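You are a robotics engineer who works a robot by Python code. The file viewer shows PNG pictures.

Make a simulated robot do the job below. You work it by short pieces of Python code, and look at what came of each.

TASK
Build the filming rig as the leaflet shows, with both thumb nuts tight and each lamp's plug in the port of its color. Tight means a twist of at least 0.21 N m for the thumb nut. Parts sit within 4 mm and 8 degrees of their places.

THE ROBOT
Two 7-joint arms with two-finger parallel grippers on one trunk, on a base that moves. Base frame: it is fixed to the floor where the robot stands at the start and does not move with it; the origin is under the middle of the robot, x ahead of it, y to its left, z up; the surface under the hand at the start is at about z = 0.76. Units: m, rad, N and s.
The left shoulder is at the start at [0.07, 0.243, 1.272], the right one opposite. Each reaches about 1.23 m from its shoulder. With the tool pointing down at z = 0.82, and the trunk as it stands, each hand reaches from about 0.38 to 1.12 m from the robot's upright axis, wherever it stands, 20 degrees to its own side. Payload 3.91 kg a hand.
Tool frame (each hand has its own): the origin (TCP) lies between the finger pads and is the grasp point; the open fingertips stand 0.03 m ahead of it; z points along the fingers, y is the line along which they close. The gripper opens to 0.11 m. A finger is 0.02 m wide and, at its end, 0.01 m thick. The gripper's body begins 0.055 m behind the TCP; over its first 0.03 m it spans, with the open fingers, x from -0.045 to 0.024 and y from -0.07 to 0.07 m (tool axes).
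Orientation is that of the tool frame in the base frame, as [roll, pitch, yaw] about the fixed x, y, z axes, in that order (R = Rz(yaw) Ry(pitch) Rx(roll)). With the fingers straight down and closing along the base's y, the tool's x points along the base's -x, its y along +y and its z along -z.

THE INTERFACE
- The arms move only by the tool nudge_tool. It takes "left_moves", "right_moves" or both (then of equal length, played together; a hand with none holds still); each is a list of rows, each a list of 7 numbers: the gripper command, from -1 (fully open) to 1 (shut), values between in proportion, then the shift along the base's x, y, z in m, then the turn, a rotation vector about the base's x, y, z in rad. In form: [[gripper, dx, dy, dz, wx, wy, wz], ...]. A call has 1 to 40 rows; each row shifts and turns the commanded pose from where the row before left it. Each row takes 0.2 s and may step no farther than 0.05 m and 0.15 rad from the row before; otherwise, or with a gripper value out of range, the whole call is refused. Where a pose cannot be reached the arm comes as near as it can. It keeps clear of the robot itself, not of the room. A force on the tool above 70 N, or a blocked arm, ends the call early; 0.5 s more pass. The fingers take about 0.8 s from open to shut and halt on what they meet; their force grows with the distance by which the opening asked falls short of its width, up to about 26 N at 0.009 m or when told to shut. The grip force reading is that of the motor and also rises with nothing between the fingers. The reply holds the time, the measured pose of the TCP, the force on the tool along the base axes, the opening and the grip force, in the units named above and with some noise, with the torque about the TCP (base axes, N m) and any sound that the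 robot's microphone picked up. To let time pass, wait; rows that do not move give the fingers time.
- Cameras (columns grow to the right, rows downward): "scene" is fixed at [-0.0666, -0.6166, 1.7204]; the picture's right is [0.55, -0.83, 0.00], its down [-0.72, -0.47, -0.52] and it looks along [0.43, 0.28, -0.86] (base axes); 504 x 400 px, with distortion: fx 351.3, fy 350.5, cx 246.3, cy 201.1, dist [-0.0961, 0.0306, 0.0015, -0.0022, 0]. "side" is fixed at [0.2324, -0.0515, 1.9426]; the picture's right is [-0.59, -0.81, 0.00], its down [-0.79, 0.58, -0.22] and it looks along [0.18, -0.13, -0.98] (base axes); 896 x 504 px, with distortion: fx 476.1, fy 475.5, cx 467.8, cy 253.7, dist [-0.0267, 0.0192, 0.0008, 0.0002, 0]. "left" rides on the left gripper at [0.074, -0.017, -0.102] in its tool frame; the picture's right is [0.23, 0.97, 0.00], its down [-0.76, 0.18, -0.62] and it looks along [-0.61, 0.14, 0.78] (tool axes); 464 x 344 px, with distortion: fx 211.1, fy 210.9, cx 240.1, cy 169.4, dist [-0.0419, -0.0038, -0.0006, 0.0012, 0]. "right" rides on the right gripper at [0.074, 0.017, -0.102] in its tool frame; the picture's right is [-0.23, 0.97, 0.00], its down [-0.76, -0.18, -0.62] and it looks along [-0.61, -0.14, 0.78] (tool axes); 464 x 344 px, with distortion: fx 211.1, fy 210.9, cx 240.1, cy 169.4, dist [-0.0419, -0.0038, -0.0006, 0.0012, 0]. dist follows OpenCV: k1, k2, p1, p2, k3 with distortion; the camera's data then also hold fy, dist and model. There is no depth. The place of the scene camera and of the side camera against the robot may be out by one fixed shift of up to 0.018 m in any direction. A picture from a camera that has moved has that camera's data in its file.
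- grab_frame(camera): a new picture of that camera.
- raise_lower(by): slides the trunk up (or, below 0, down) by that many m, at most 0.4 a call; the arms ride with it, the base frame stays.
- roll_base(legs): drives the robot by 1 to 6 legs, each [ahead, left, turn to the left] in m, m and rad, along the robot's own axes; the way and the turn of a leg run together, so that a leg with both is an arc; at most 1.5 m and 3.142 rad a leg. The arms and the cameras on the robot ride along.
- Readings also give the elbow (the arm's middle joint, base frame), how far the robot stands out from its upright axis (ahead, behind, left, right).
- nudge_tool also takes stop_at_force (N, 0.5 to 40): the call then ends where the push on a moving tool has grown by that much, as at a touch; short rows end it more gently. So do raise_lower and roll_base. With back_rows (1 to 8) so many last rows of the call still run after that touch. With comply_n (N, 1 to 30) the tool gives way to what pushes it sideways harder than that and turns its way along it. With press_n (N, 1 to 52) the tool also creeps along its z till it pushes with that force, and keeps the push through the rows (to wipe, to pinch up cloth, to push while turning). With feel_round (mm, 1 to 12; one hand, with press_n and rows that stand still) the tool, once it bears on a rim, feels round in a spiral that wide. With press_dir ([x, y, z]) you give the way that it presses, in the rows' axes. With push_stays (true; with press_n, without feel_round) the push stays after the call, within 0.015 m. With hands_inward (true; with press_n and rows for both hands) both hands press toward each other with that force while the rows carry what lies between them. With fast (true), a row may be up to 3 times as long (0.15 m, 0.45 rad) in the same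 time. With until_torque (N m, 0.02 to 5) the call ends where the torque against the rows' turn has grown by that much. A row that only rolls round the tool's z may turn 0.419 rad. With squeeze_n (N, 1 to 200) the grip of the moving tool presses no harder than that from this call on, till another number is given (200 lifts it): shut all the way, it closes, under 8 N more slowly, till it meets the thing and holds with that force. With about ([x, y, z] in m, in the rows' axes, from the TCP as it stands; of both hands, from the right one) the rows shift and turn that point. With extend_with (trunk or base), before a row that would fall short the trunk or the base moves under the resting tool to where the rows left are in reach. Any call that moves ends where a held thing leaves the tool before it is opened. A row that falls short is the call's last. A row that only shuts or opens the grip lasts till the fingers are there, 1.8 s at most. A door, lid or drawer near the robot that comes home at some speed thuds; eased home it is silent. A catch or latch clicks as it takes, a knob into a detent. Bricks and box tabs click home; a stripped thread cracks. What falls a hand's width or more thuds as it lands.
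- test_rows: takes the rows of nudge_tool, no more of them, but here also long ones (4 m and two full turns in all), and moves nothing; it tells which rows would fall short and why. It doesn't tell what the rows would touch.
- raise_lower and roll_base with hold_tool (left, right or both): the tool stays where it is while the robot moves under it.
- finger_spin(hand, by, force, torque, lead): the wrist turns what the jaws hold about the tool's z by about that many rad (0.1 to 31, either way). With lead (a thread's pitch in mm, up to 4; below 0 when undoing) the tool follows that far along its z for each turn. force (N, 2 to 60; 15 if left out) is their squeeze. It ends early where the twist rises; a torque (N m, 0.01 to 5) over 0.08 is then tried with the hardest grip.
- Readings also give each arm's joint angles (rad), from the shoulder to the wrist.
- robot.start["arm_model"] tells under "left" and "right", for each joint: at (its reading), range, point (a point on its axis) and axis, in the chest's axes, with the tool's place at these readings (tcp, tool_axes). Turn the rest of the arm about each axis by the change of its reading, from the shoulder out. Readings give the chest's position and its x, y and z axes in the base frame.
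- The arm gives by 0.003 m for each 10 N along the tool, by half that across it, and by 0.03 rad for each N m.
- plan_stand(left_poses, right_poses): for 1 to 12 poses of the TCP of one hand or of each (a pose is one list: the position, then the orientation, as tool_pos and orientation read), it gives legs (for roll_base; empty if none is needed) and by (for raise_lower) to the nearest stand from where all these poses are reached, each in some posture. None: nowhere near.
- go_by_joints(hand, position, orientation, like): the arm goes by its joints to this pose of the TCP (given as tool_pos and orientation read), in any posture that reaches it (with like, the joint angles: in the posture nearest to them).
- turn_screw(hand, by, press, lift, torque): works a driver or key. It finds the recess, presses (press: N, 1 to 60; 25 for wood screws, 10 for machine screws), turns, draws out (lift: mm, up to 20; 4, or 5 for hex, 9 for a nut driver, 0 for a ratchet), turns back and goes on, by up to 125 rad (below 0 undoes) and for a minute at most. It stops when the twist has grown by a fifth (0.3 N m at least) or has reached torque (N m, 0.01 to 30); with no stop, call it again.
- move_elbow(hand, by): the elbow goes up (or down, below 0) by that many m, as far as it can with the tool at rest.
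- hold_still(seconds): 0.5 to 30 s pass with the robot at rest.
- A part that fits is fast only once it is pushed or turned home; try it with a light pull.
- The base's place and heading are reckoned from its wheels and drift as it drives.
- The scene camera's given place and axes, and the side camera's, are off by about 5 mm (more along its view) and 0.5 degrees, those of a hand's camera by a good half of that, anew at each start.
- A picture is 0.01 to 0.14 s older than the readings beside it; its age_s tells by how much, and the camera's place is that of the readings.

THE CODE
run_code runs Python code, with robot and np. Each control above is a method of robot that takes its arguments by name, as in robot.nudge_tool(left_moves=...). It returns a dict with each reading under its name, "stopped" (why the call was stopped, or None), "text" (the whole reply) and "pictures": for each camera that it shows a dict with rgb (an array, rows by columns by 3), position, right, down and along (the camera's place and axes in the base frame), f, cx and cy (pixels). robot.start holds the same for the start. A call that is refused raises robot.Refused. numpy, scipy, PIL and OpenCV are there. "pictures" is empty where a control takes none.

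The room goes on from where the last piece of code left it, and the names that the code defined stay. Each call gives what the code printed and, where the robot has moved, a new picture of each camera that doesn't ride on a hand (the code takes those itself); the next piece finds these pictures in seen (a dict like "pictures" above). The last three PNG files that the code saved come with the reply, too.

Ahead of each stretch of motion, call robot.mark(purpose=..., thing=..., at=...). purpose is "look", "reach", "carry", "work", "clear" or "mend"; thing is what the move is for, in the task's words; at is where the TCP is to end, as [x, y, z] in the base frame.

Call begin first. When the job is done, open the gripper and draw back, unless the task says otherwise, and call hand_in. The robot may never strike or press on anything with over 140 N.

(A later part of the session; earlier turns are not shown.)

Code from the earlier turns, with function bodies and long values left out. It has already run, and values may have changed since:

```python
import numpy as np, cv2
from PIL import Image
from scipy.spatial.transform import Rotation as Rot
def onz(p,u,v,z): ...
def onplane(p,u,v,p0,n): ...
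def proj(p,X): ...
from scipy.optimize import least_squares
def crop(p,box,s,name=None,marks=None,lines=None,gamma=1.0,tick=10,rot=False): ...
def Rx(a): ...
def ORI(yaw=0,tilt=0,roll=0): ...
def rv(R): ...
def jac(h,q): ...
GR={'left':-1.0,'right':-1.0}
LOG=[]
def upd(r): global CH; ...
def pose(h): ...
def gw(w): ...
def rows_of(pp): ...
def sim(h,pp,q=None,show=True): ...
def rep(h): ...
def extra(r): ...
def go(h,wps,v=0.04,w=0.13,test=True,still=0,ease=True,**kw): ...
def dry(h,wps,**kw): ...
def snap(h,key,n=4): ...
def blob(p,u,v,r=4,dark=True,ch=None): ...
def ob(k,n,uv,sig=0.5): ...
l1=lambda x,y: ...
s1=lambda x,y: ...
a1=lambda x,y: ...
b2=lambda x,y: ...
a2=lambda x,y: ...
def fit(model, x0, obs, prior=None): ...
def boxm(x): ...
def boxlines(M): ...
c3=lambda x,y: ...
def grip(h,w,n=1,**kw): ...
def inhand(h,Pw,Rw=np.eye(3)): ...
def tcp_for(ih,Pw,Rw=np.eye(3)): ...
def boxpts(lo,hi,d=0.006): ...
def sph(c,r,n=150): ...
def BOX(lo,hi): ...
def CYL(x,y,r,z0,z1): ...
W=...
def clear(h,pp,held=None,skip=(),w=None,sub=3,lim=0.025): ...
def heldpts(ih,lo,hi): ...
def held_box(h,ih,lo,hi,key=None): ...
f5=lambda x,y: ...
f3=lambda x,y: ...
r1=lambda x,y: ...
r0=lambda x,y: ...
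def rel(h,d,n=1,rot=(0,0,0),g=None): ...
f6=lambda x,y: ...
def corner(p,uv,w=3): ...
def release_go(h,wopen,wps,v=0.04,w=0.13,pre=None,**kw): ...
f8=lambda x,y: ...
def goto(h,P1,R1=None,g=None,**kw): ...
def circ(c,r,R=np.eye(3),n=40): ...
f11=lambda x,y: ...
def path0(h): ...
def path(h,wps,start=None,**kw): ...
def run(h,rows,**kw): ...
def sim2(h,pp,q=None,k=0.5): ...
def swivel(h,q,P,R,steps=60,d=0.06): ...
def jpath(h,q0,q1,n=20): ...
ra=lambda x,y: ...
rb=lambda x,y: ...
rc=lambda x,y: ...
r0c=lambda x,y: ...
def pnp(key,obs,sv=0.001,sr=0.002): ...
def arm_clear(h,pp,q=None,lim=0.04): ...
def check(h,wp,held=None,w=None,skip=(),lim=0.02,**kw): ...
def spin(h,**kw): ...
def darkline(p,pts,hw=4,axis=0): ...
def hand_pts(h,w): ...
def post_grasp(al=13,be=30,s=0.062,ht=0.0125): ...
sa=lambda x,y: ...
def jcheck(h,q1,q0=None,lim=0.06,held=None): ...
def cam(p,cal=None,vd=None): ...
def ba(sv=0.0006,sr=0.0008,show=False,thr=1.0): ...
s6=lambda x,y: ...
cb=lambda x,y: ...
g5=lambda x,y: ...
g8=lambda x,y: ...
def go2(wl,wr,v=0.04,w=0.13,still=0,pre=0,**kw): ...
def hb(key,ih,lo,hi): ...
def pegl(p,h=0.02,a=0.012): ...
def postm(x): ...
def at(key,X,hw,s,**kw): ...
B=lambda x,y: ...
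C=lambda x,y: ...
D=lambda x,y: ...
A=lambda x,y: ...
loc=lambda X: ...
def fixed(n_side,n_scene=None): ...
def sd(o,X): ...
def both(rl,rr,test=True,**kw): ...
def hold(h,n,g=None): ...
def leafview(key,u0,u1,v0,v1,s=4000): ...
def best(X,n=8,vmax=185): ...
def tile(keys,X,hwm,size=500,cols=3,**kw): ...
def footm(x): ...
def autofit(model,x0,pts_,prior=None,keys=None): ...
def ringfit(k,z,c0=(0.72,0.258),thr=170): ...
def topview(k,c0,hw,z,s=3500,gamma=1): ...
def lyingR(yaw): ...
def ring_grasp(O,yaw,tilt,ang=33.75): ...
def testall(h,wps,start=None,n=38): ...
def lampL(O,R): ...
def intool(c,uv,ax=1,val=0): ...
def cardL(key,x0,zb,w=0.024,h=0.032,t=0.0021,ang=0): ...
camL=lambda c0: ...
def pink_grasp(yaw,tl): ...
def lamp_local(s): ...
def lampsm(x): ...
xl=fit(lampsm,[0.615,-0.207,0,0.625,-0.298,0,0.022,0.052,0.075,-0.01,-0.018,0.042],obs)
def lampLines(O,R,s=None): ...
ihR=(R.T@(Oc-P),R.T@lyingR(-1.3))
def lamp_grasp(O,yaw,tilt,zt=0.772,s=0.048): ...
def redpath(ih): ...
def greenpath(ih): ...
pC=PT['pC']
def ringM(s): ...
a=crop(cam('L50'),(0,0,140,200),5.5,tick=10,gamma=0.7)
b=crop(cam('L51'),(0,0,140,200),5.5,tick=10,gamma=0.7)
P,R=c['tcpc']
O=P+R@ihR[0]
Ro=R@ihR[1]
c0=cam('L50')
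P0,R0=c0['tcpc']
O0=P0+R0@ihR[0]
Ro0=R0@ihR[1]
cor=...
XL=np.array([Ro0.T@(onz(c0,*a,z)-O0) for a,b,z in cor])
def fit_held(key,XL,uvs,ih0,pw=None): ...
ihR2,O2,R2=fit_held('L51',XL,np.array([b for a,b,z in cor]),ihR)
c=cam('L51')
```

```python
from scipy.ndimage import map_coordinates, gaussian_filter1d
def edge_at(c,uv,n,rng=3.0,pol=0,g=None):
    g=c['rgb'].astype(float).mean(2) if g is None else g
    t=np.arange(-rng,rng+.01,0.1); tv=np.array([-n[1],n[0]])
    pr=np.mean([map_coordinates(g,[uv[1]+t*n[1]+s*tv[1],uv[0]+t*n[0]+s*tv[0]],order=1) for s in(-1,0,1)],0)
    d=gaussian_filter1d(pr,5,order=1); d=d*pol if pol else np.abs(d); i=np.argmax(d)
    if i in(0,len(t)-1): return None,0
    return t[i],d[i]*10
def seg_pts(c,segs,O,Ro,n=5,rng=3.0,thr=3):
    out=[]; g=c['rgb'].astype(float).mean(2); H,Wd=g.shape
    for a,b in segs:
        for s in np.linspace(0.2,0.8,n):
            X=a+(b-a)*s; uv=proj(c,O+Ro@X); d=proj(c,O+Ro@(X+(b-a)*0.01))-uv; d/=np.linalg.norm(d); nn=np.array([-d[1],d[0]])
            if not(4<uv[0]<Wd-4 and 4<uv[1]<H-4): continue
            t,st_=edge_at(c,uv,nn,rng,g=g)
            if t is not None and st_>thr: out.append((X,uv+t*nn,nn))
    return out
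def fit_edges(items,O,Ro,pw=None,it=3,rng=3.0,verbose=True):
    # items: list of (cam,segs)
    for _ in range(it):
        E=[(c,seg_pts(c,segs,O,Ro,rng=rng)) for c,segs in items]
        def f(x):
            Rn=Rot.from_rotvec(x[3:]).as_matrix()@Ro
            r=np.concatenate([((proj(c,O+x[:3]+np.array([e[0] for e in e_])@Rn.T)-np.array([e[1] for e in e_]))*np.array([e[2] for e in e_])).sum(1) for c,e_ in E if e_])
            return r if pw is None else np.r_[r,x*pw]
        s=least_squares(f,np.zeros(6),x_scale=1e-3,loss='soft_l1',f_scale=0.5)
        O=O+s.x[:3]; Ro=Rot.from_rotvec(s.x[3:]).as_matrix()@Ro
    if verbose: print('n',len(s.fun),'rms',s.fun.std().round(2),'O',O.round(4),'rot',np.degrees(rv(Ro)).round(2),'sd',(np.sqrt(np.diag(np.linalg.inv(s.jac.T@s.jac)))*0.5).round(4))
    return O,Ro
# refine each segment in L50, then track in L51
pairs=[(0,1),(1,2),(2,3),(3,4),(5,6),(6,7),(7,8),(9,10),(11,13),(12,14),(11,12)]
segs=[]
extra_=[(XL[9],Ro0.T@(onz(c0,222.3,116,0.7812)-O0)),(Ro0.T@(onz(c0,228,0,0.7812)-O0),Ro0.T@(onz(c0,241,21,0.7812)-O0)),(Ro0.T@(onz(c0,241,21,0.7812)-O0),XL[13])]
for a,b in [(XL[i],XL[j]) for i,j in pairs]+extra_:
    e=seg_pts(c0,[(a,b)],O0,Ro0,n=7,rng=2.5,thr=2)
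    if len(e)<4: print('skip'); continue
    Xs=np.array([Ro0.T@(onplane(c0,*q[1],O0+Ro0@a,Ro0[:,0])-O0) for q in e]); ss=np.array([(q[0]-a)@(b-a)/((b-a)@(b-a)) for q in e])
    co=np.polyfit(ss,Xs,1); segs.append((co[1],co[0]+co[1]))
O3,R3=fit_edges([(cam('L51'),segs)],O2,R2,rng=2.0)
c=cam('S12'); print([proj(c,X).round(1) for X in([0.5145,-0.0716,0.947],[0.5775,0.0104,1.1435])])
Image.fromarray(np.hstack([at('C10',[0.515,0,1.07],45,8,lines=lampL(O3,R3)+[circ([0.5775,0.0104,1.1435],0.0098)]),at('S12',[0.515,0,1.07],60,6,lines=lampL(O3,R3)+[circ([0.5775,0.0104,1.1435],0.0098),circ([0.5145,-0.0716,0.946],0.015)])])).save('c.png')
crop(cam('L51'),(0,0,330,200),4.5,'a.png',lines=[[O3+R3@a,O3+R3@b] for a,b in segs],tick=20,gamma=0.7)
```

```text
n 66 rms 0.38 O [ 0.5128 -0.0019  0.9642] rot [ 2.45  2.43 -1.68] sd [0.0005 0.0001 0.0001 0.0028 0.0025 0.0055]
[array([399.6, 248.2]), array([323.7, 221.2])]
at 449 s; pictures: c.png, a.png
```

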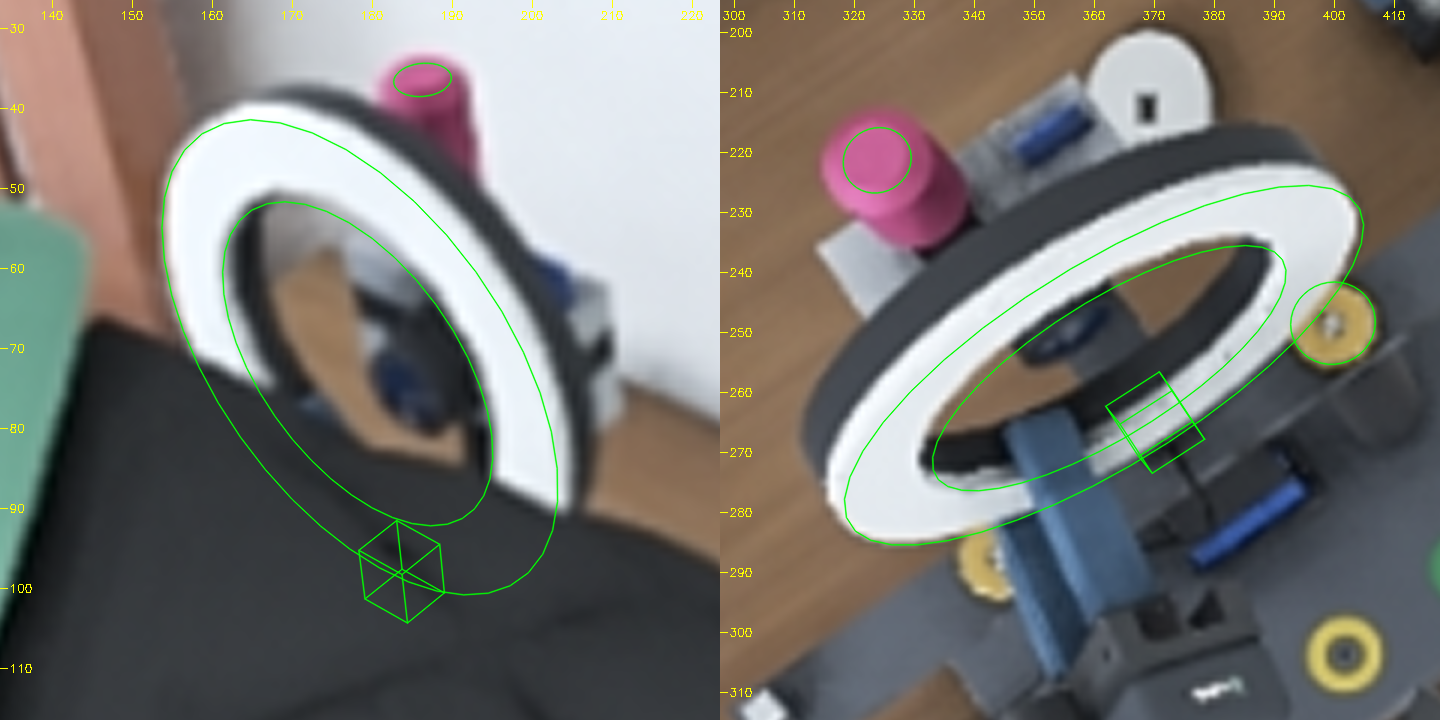

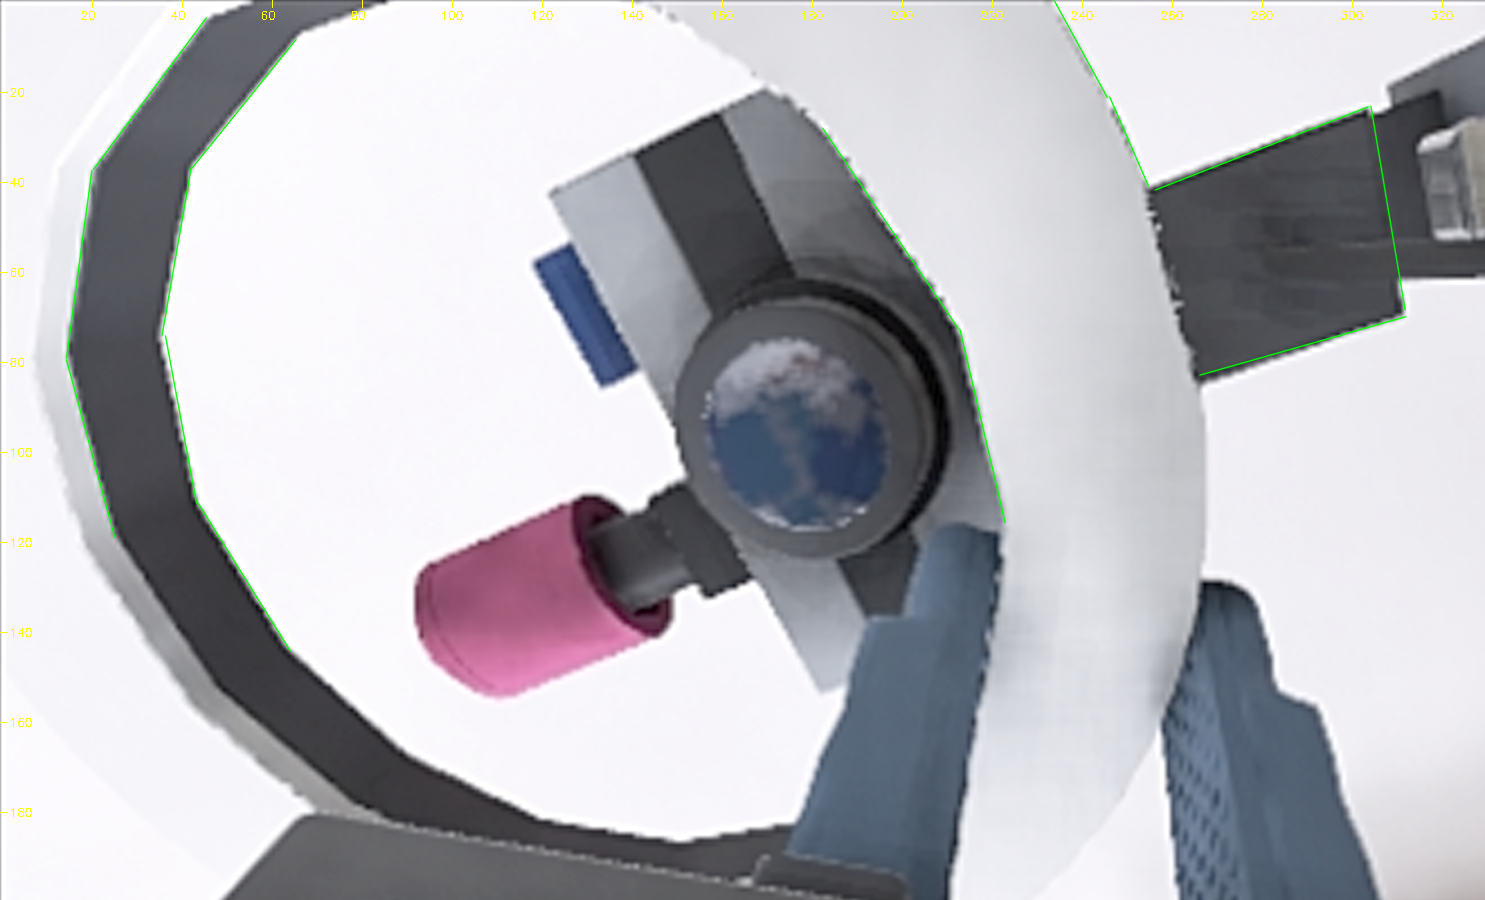

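```python
Q=Rx(-0.85)  # true lamp axes relative to my first guess
segsR=[(Q.T@a,Q.T@b) for a,b in segs]
c=cam('L51'); P,R=c['tcpc']; O3=np.array([0.5131,-0.0018,0.9642]); ihR=(R.T@(O3-P),R.T@R3@Q)
Pt,Rt=tcp_for(ihR,[0.5152,-0.0008,0.958]); dP=Pt-P; dR=Rt@R.T; print(dP,np.degrees(rv(dR)))
Pl,Rl=path0('left')
robot.mark(purpose='carry',thing='ring light onto the centre peg',at=[float(v) for v in Pt])
r=go('left',[(Pl+dP,dR@Rl,0)],v=0.004,w=0.02,still=1)
snap('left','L52'); c=cam('L52'); P,R=c['tcpc']
O4,R4=fit_edges([(c,segsR)],P+R@ihR[0],R@ihR[1],rng=2.0)
crop(c,(235,0,400,100),9,'a.png',lines=lampL(O4,R4)+pegl(pC),tick=10,gamma=0.7)
```

```text
[-0.0014  0.0018 -0.0084] [-1.6048 -2.4447  1.6648]
left t 450.2 P [0.4927 0.0448 1.0084] z [ 0.99  -0.132 -0.059] y [ 0.021  0.531 -0.847] F [-0.9, 0.2, -1.2] T [0.1, 0.05, 0.01] w 0.0276 gf 26.0
   q [0.094, 0.48, -1.161, 2.182, -1.143, -1.141, 2.346] el [0.1322, 0.5422, 0.9628] chest [0.0097, 0.0763, 1.4534]
   err mm [ 2.4 -0.6  0.7] mrad [ 0.9 -0.8 -0.3]
n 68 rms 0.38 O [0.5166 0.0013 0.9564] rot [ 0.06 -0.23 -0.3 ] sd [0.0004 0.0002 0.0001 0.0026 0.0023 0.0057]
at 450 s; pictures: scene, side, a.png
```

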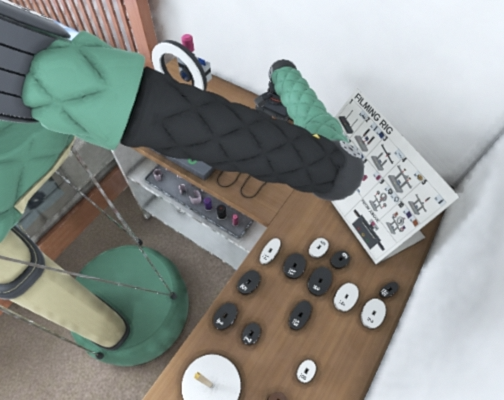

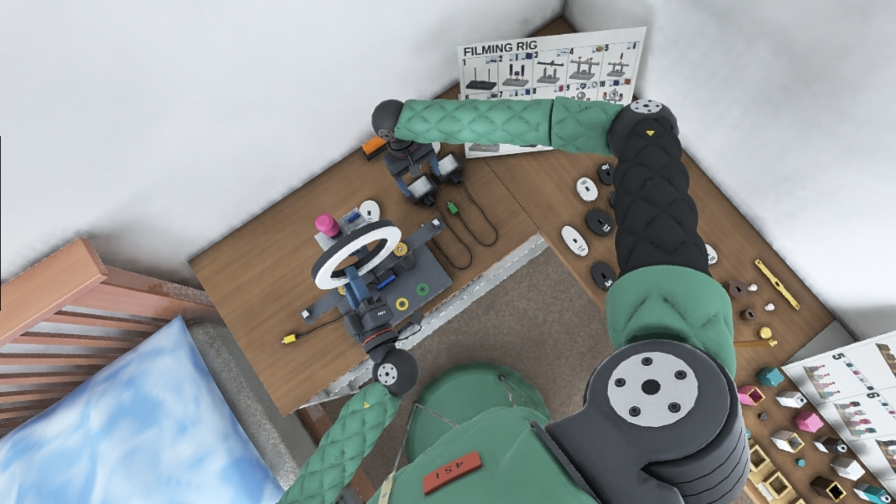

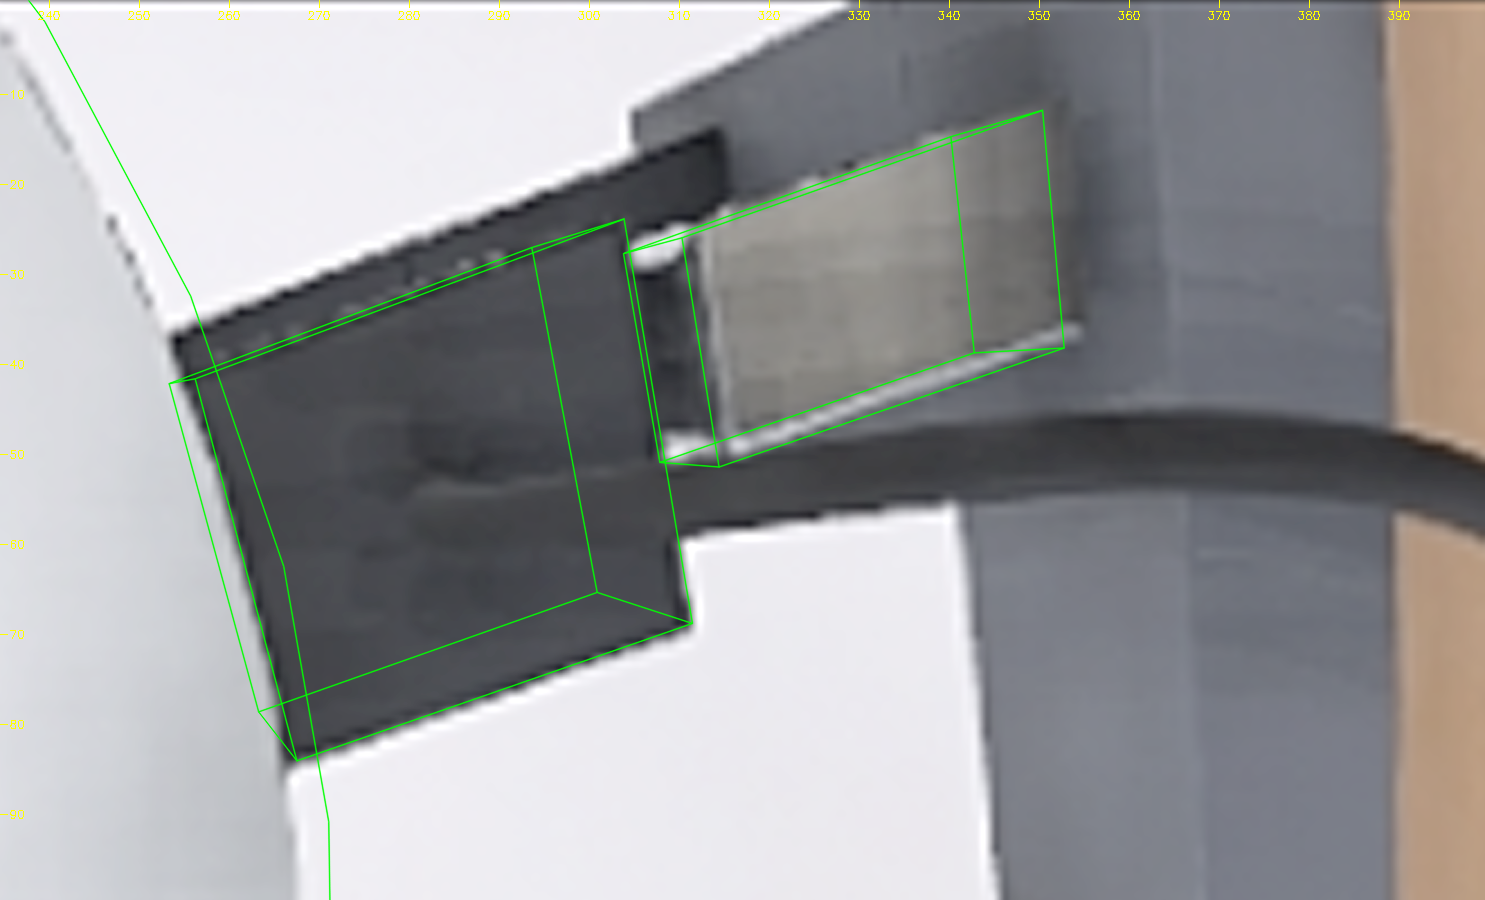

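```python
print([onz(c,*uv,0.932).round(4) for uv in[(353,10.5),(355,36.3)]],[onplane(c,*uv,[0.5092,0,0],[1,0,0]).round(4) for uv in[(312.5,23.3),(316,49.5)]])
r=run('left',[[1,-0.0012,-0.003,-0.001,0,0.003,0.003]]+hold('left',1))
snap('left','L53'); c=cam('L53'); P,R=c['tcpc']
O4,R4=fit_edges([(c,segsR)],P+R@ihR[0],R@ihR[1],rng=2.0)
crop(c,(235,0,400,100),9,'a.png',lines=lampL(O4,R4)+pegl(pC),tick=10,gamma=0.7)
```

```text
[array([ 0.5075, -0.0075,  0.932 ]), array([0.5078, 0.004 , 0.932 ])] [array([ 0.5092, -0.0081,  0.9513]), array([0.5092, 0.0041, 0.9516])]
left t 451.0 P [0.4902 0.0427 1.0089] z [ 0.99  -0.132 -0.059] y [ 0.021  0.531 -0.847] F [-0.1, 0.0, -3.4] T [0.11, 0.04, -0.03] w 0.0276 gf 26.1
   q [0.093, 0.473, -1.164, 2.18, -1.148, -1.141, 2.344] el [0.1293, 0.5364, 0.9586] chest [0.0097, 0.0763, 1.4534]
   err mm [1.1 0.3 2.2] mrad [ 0.9 -3.8 -3.3]
n 68 rms 0.46 O [ 0.5148 -0.002   0.9572] rot [-0.17 -0.09 -0.19] sd [0.0005 0.0002 0.0001 0.0028 0.0026 0.0058]
at 451 s; pictures: scene, side, a.png
```

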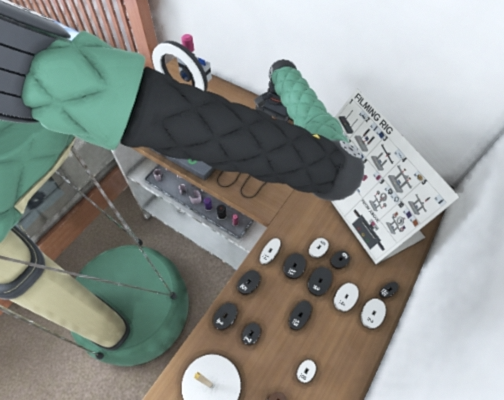

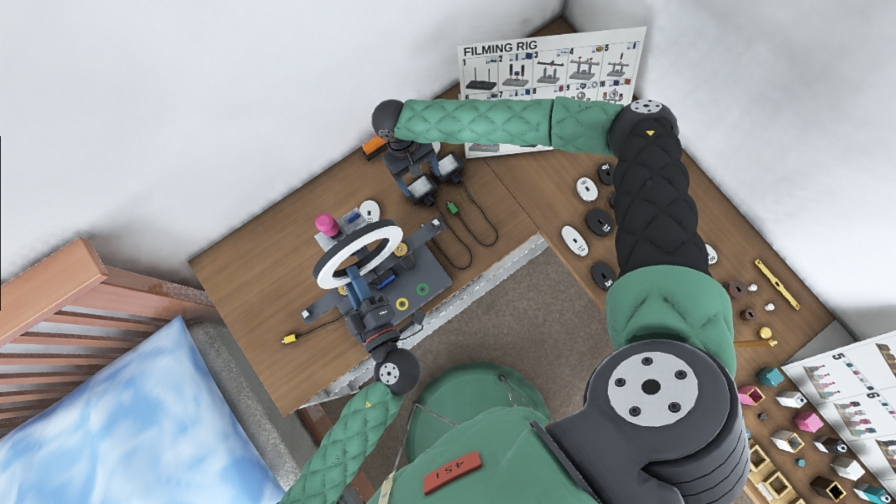

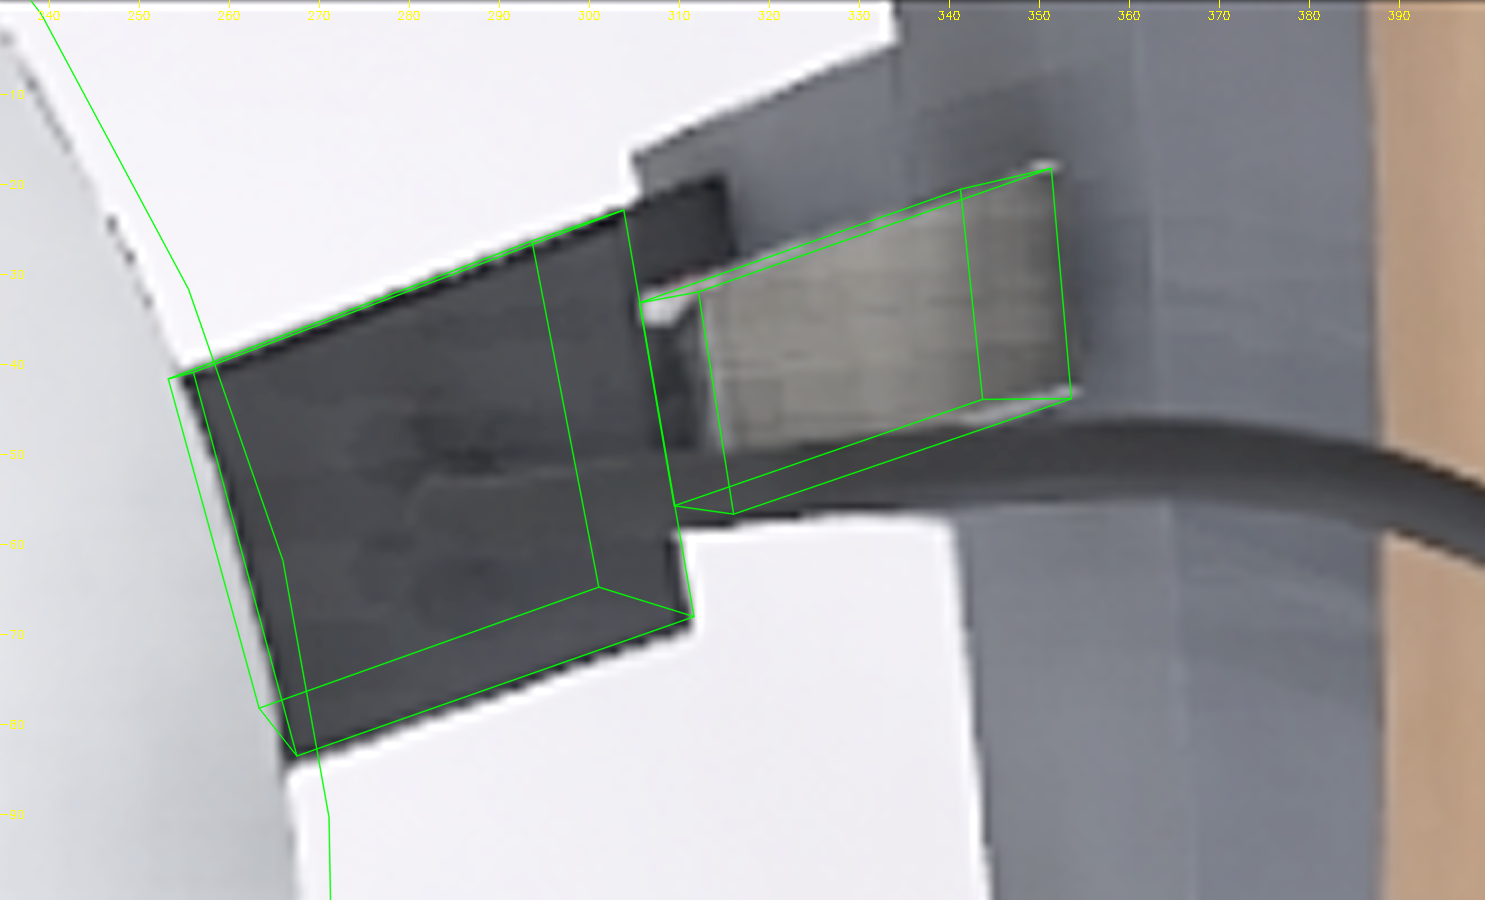

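```python
robot.mark(purpose='work',thing='press ring light onto the centre peg',at=[0.490,0.043,0.984])
r=run('left',[[1,0.0002,0.0002,-0.003,0,0,0]]+[[1,0,0,-0.003,0,0,0]]*8,stop_at_force=6)
snap('left','L54'); c=cam('L54'); P,R=c['tcpc']
O4,R4=fit_edges([(c,segsR)],P+R@ihR[0],R@ihR[1],rng=2.0)
crop(c,(200,0,400,150),7,'a.png',lines=lampL(O4,R4)+pegl(pC),tick=10,gamma=0.7)
```

```text
>> stopped in row 9 (left hand): the force on the tool changed by as much as was asked; the commanded pose now lies on the row's line, as far along as the tool got
left t 453.6 P [0.4926 0.0406 0.9829] z [ 0.99  -0.131 -0.055] y [ 0.023  0.528 -0.849] F [-0.2, 0.9, -1.4] T [0.02, 0.03, 0.02] w 0.0276 gf 25.8
   q [0.084, 0.476, -1.169, 2.133, -1.185, -1.126, 2.405] el [0.128, 0.54, 0.9633] chest [0.0098, 0.0763, 1.4532]
   err mm [ 3.3 -2.   0. ] mrad [-2.8 -7.5 -2. ]
n 68 rms 0.44 O [ 0.5164 -0.003   0.9327] rot [-0.2  -0.35 -0.02] sd [0.0004 0.0001 0.0001 0.0026 0.0024 0.0059]
at 454 s; pictures: scene, side, a.png
```

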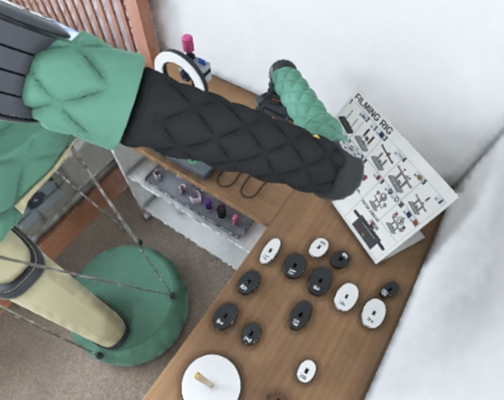

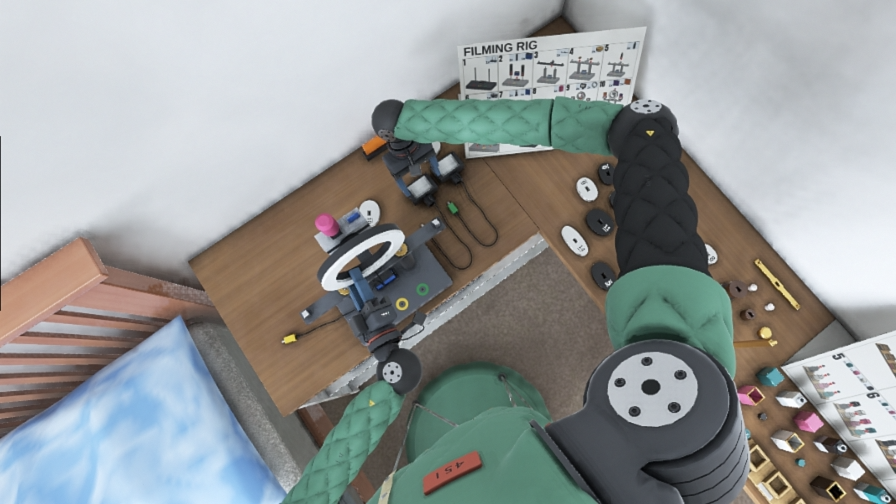

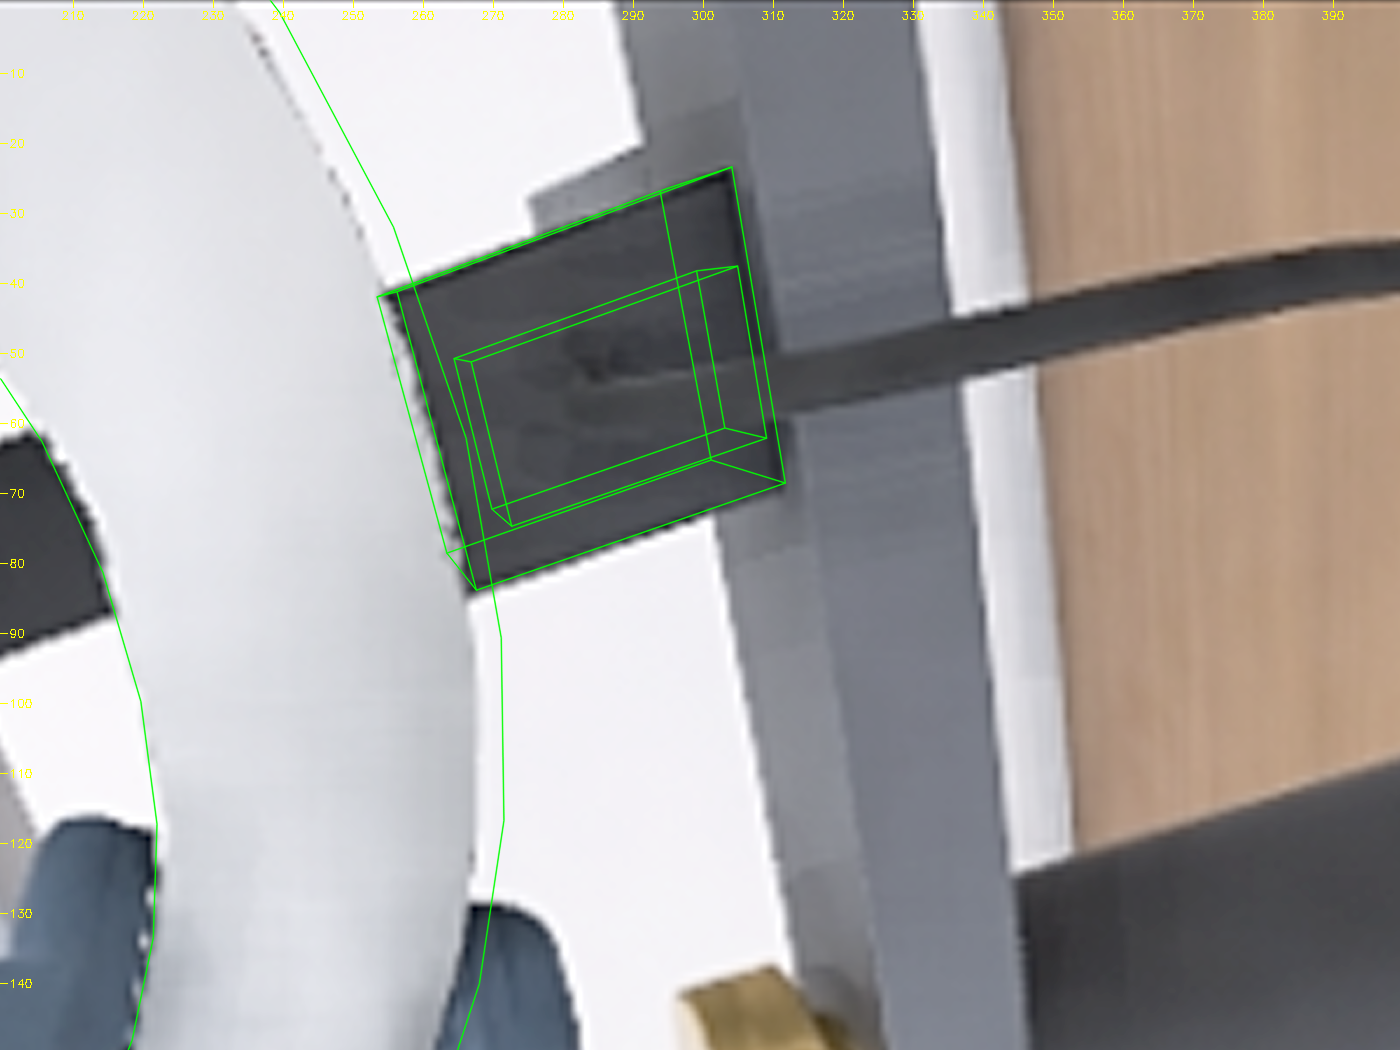

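```python
r=run('left',[[1,0,0,-0.0015,0,0,0]]*3+hold('left',2),stop_at_force=14); print(r.get('left_mean force'))
snap('left','L55'); c=cam('L55'); P,R=c['tcpc']
O4,R4=fit_edges([(c,segsR)],P+R@ihR[0],R@ihR[1],rng=2.5)
Image.fromarray(np.hstack([crop(cam(k),(235,0,345,160),6,tick=10,gamma=0.7) for k in('L54','L55')])).save('a.png')
```

```text
left t 454.8 P [0.4918 0.0439 0.9828] z [ 0.99  -0.133 -0.05 ] y [ 0.026  0.517 -0.856] F [-0.5, 0.8, 12.4] T [-0.32, -0.07, -0.02] w 0.0276 gf 26.0
   q [0.082, 0.476, -1.168, 2.129, -1.192, -1.119, 2.423] el [0.128, 0.54, 0.9633] chest [0.008, 0.0779, 1.4531]
   err mm [2.5 1.3 4.4] mrad [-16.4 -10.5  -3. ]
[-0.77, 0.56, 11.98]
n 68 rms 0.51 O [ 0.5137 -0.0017  0.932 ] rot [-1.44 -0.04 -0.38] sd [0.0005 0.0001 0.0001 0.0029 0.0029 0.0059]
at 455 s; pictures: scene, side, a.png
```

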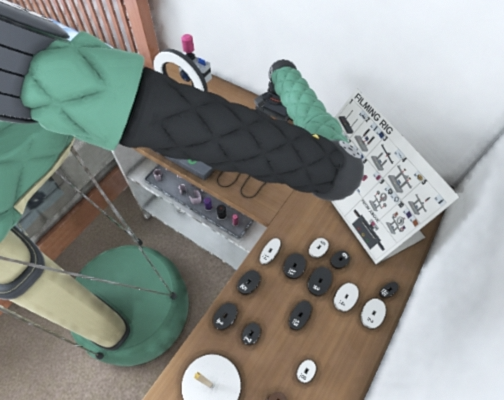

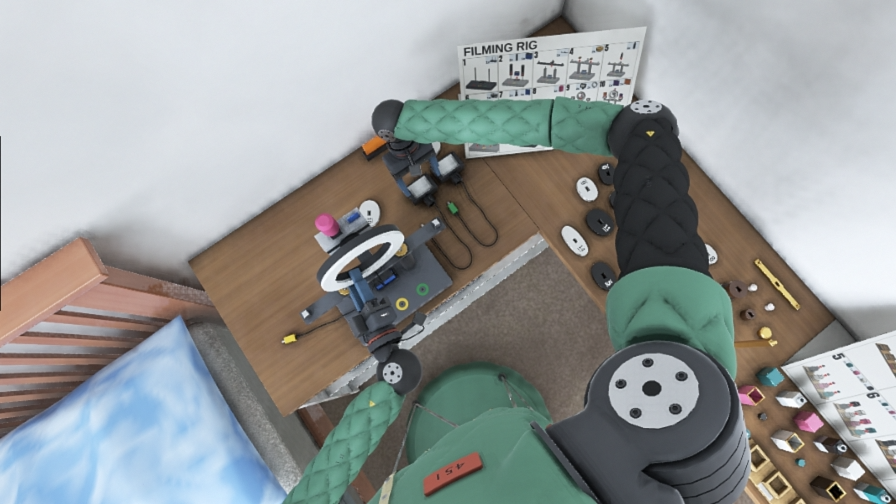

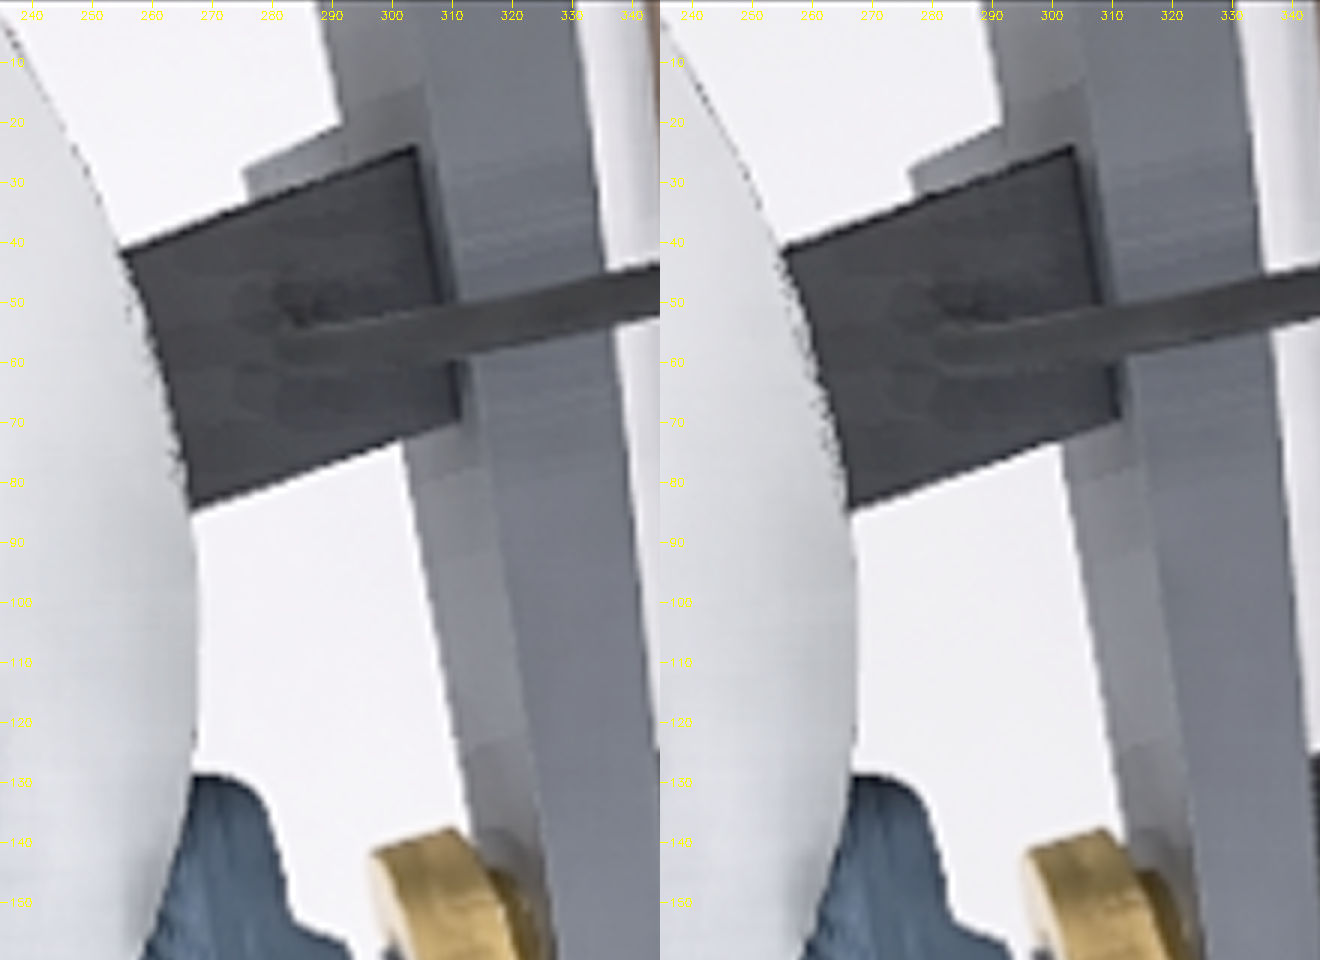

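```python
print(type(LOG),len(LOG),type(LOG[0]))
for i,e in enumerate(LOG):
    s=e if isinstance(e,str) else (e.get('text','') if isinstance(e,dict) else str(e))
    if 'heard' in s:
        for j in(i-1,i,i+1):
            e2=LOG[j]; s2=e2 if isinstance(e2,str) else (e2.get('text','') if isinstance(e2,dict) else str(e2))
            print(j,[l for l in s2.split('\n') if l.startswith(('t:','heard','stopped','left_force','right_force','left_tool','right_tool'))])
        print()
```

```text
<class 'list'> 111 <class 'dict'>
8 ['t: 21.5', 'left_tool_pos: [0.5011, -0.0012, 0.839]', 'left_force: [-1.6, 0.5, -5.2]', 'right_tool_pos: [0.5488, -0.2402, 1.1369]', 'right_force: [0.8, 0.4, -0.2]', "stopped in row 8 (left hand): the force on the tool changed by as much as was asked; the commanded pose now lies on the row's line, as far along as the tool got"]
9 ['t: 23.1', 'left_tool_pos: [0.4992, 0.0007, 0.8359]', 'left_force: [-1.5, 1.9, 9.8]', 'right_tool_pos: [0.5484, -0.2407, 1.1373]', 'right_force: [-0.1, -0.5, 0.9]', 'heard: snap']
10 ['t: 24.3', 'left_tool_pos: [0.4994, 0.0007, 0.836]', 'left_force: [1.2, 1.3, -6.8]', 'right_tool_pos: [0.5487, -0.2407, 1.1375]', 'right_force: [-0.3, 0.0, 0.1]']

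65 ['t: 364.1', 'left_tool_pos: [0.577, 0.0228, 1.0095]', 'left_force: [-0.1, -2.3, 3.4]', 'right_tool_pos: [0.1919, -0.6876, 0.8879]', 'right_force: [-0.7, -0.1, -0.8]']
66 ['t: 365.6', 'left_tool_pos: [0.5772, 0.0222, 1.0066]', 'left_force: [-1.7, -0.5, 1.4]', 'right_tool_pos: [0.1924, -0.6873, 0.8879]', 'right_force: [0.4, 0.0, -0.3]', 'heard: snap', "stopped in row 5 (left hand): the force on the tool changed by as much as was asked; the commanded pose now lies on the row's line, as far along as the tool got"]
67 ['t: 366.9', 'left_tool_pos: [0.5755, 0.0217, 1.0109]', 'left_force: [1.1, 0.5, 0.5]', 'right_tool_pos: [0.1918, -0.6876, 0.8878]', 'right_force: [0.1, -0.3, -0.2]', 'heard: pop', "stopped in row 4 (left hand): the force on the tool changed by as much as was asked; the commanded pose now lies on the row's line, as far along as the tool got"]

66 ['t: 365.6', 'left_tool_pos: [0.5772, 0.0222, 1.0066]', 'left_force: [-1.7, -0.5, 1.4]', 'right_tool_pos: [0.1924, -0.6873, 0.8879]', 'right_force: [0.4, 0.0, -0.3]', 'heard: snap', "stopped in row 5 (left hand): the force on the tool changed by as much as was asked; the commanded pose now lies on the row's line, as far along as the tool got"]
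67 ['t: 366.9', 'left_tool_pos: [0.5755, 0.0217, 1.0109]', 'left_force: [1.1, 0.5, 0.5]', 'right_tool_pos: [0.1918, -0.6876, 0.8878]', 'right_force: [0.1, -0.3, -0.2]', 'heard: pop', "stopped in row 4 (left hand): the force on the tool changed by as much as was asked; the commanded pose now lies on the row's line, as far along as the tool got"]
68 ['t: 368.1', 'left_tool_pos: [0.5767, 0.0225, 1.016]', 'left_force: [0.5, -0.4, -0.6]', 'right_tool_pos: [0.192, -0.6876, 0.8877]', 'right_force: [-0.5, 0.5, -0.2]']

68 ['t: 368.1', 'left_tool_pos: [0.5767, 0.0225, 1.016]', 'left_force: [0.5, -0.4, -0.6]', 'right_tool_pos: [0.192, -0.6876, 0.8877]', 'right_force: [-0.5, 0.5, -0.2]']
69 ['t: 370.4', 'left_tool_pos: [0.5781, 0.0219, 1.0067]', 'left_force: [-3.2, 0.1, 0.8]', 'right_tool_pos: [0.1922, -0.6874, 0.8878]', 'right_force: [-0.2, 1.0, -0.2]', 'heard: snap', "stopped in row 9 (left hand): the force on the tool changed by as much as was asked; the commanded pose now lies on the row's line, as far along as the tool got"]
70 ['t: 371.4', 'left_tool_pos: [0.578, 0.0219, 1.0067]', 'left_force: [-0.4, -2.1, -2.2]', 'right_tool_pos: [0.192, -0.6877, 0.8878]', 'right_force: [-0.4, 0.4, -0.2]']

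76 ['t: 384.6', 'left_tool_pos: [0.6012, 0.1683, 1.1415]', 'left_force: [-0.1, 0.8, -0.8]', 'right_tool_pos: [0.5788, -0.0019, 1.107]', 'right_force: [0.0, -0.2, -2.3]']
77 ['t: 387.0', 'left_tool_pos: [0.6013, 0.1681, 1.1411]', 'left_force: [-0.2, -0.5, -0.3]', 'right_tool_pos: [0.5794, -0.0011, 1.0769]', 'right_force: [-0.2, -0.6, -2.0]', 'heard: snap', "stopped in row 8 (right hand): the force on the tool changed by as much as was asked; the commanded pose now lies on the row's line, as far along as the tool got"]
78 ['t: 387.9', 'left_tool_pos: [0.6013, 0.1684, 1.1411]', 'left_force: [-0.4, 0.2, -0.2]', 'right_tool_pos: [0.5793, -0.0012, 1.0769]', 'right_force: [4.0, 0.4, -5.0]']
at 455 s; pictures: none, as the robot has not moved
```

```python
snap('right','R38',6)
crop(cam('R38'),(180,55,320,180),9,'a.png',tick=5,gamma=0.5)
print(cam('R38')['tcpc'][0],path0('right')[0])
```

```text
[ 0.6672 -0.2155  0.8373] [ 0.67   -0.2084  0.8384]
at 455 s; pictures: a.png
```

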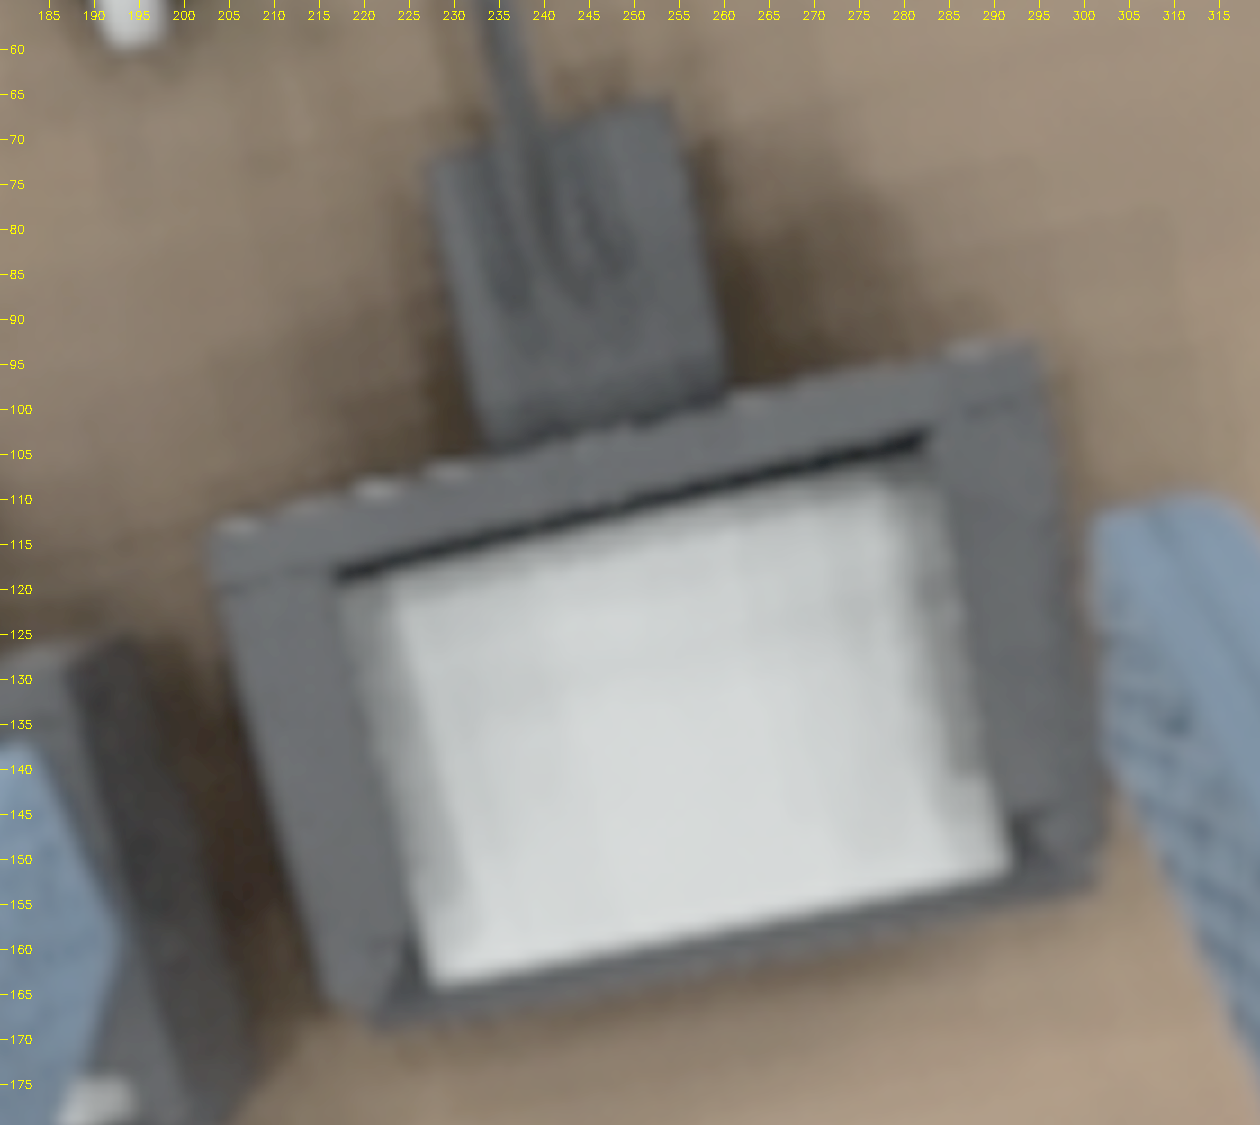

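```python
o38=[('R38',('r','mf',-1),(226.3,72.3)),('R38',('r','mf',1),(253.7,65.3)),('R38',('r','bf',-1),(202,113.5)),('R38',('r','bf',1),(294.5,92.3)),('R38',('r','rt',-1),(216,166)),('R38',('r','rt',1),(302.5,148.5)),('R38',('r','tf',-1),(221,169.5)),('R38',('r','tf',1),(301.5,153.3)),('R38',('g','bb',1),(194.3,124.7)),('R38',('g','bf',1),(186.5,128.5))]
x2=fit(lampsm,xl,o38,prior=lambda x:np.r_[(x[6:]-xl[6:])*[600,600,600,2000,2000,600],(x[5]-xl[5])*100])
LS=x2[6:]; OR2,YR2=np.r_[x2[:2],0.7706],np.degrees(x2[2])
PgR,RgR,ihLr=lamp_grasp(OR2,YR2,-20,0.7742); print(PgR,YR2)
Pc,Rc_=cam('R38')['tcpc']; d=PgR-Pc; dR=RgR@Rc_.T; print(d,np.degrees(rv(dR)))
Pr,Rr=path0('right')
W['ringM']=('o',np.array([0.5152,-0.0013,1.044]),np.array([0.011,0.09,0.09]),np.eye(3))
Pl,Rl=path0('left'); st=(Pl+[0,0,0.0035],Rl); GR['left']=gw(0.04)
wl=[(st[0]-Rl[:,2]*0.04,Rl,0.04),(np.array([0.44,0.20,1.08]),ORI(10,55),0.03),(np.array([0.56,0.28,1.12]),ORI(-45,15),0.022)]
ppl=path('left',wl,start=st); clear('left',ppl,lim=0.03,skip=('ringM',)); arm_clear('left',ppl); GR['left']=1
rl=[[1,0,0,0.0035,0,0,0],[gw(0.04),0,0,0,0,0,0]]+rows_of(ppl); print(len(rl), robot.test_rows(left_moves=rl)['text'])
```

```text
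x [ 0.6098 -0.2089  0.0105  0.619  -0.2989  0.0107  0.0259  0.051   0.0734 -0.0068 -0.0146  0.0445] res [ 0.2  0.  -0.2 -0.   0.4  0.5 -0.2 -0.1  0.6 -0.5 -0.  -0.1 -1.  -0.1  0.2  0.1  0.4 -0.1 -0.3  0.1 -0.   0.3  0.   0.1 -0.1  0.8 -0. ]
[ 0.6681 -0.2083  0.8024] 0.6004472807927834
[ 0.0009  0.0073 -0.0349] [-0.0469  0.21    0.5488]
  clr ('fingers', 'nutL') 4.4 at [0.484 0.043 0.982]
  clr ('fingers', 'rodL') 9.3 at [0.484 0.043 0.982]
  clr ('fingers', 'bar') 12.6 at [0.484 0.043 0.982]
  clr ('fingers', 'lens') 24.4 at [0.484 0.043 0.982]
  clr ('fingers', 'tubeL') 25.3 at [0.484 0.043 0.982]
sim2 elbow min [0.1045 0.5397 0.9589] max [0.2898 0.7412 1.1871] err 0.0657 q [ 0.62  0.93 -0.84  2.33  1.03 -1.59  0.34]
  arm []
22 left hand would fall short: row 11, 12, 13, 14, 15, 16, 17, 18, 19, 20, 21 (row 11: joint 4 at its end (1 is at the shoulder); short by 0.011 m and 0.052 rad; another posture of the arm reaches the last pose; with extend_with the robot looks for a place from which the rows are in reach)
at 455 s; pictures: scene, side
```

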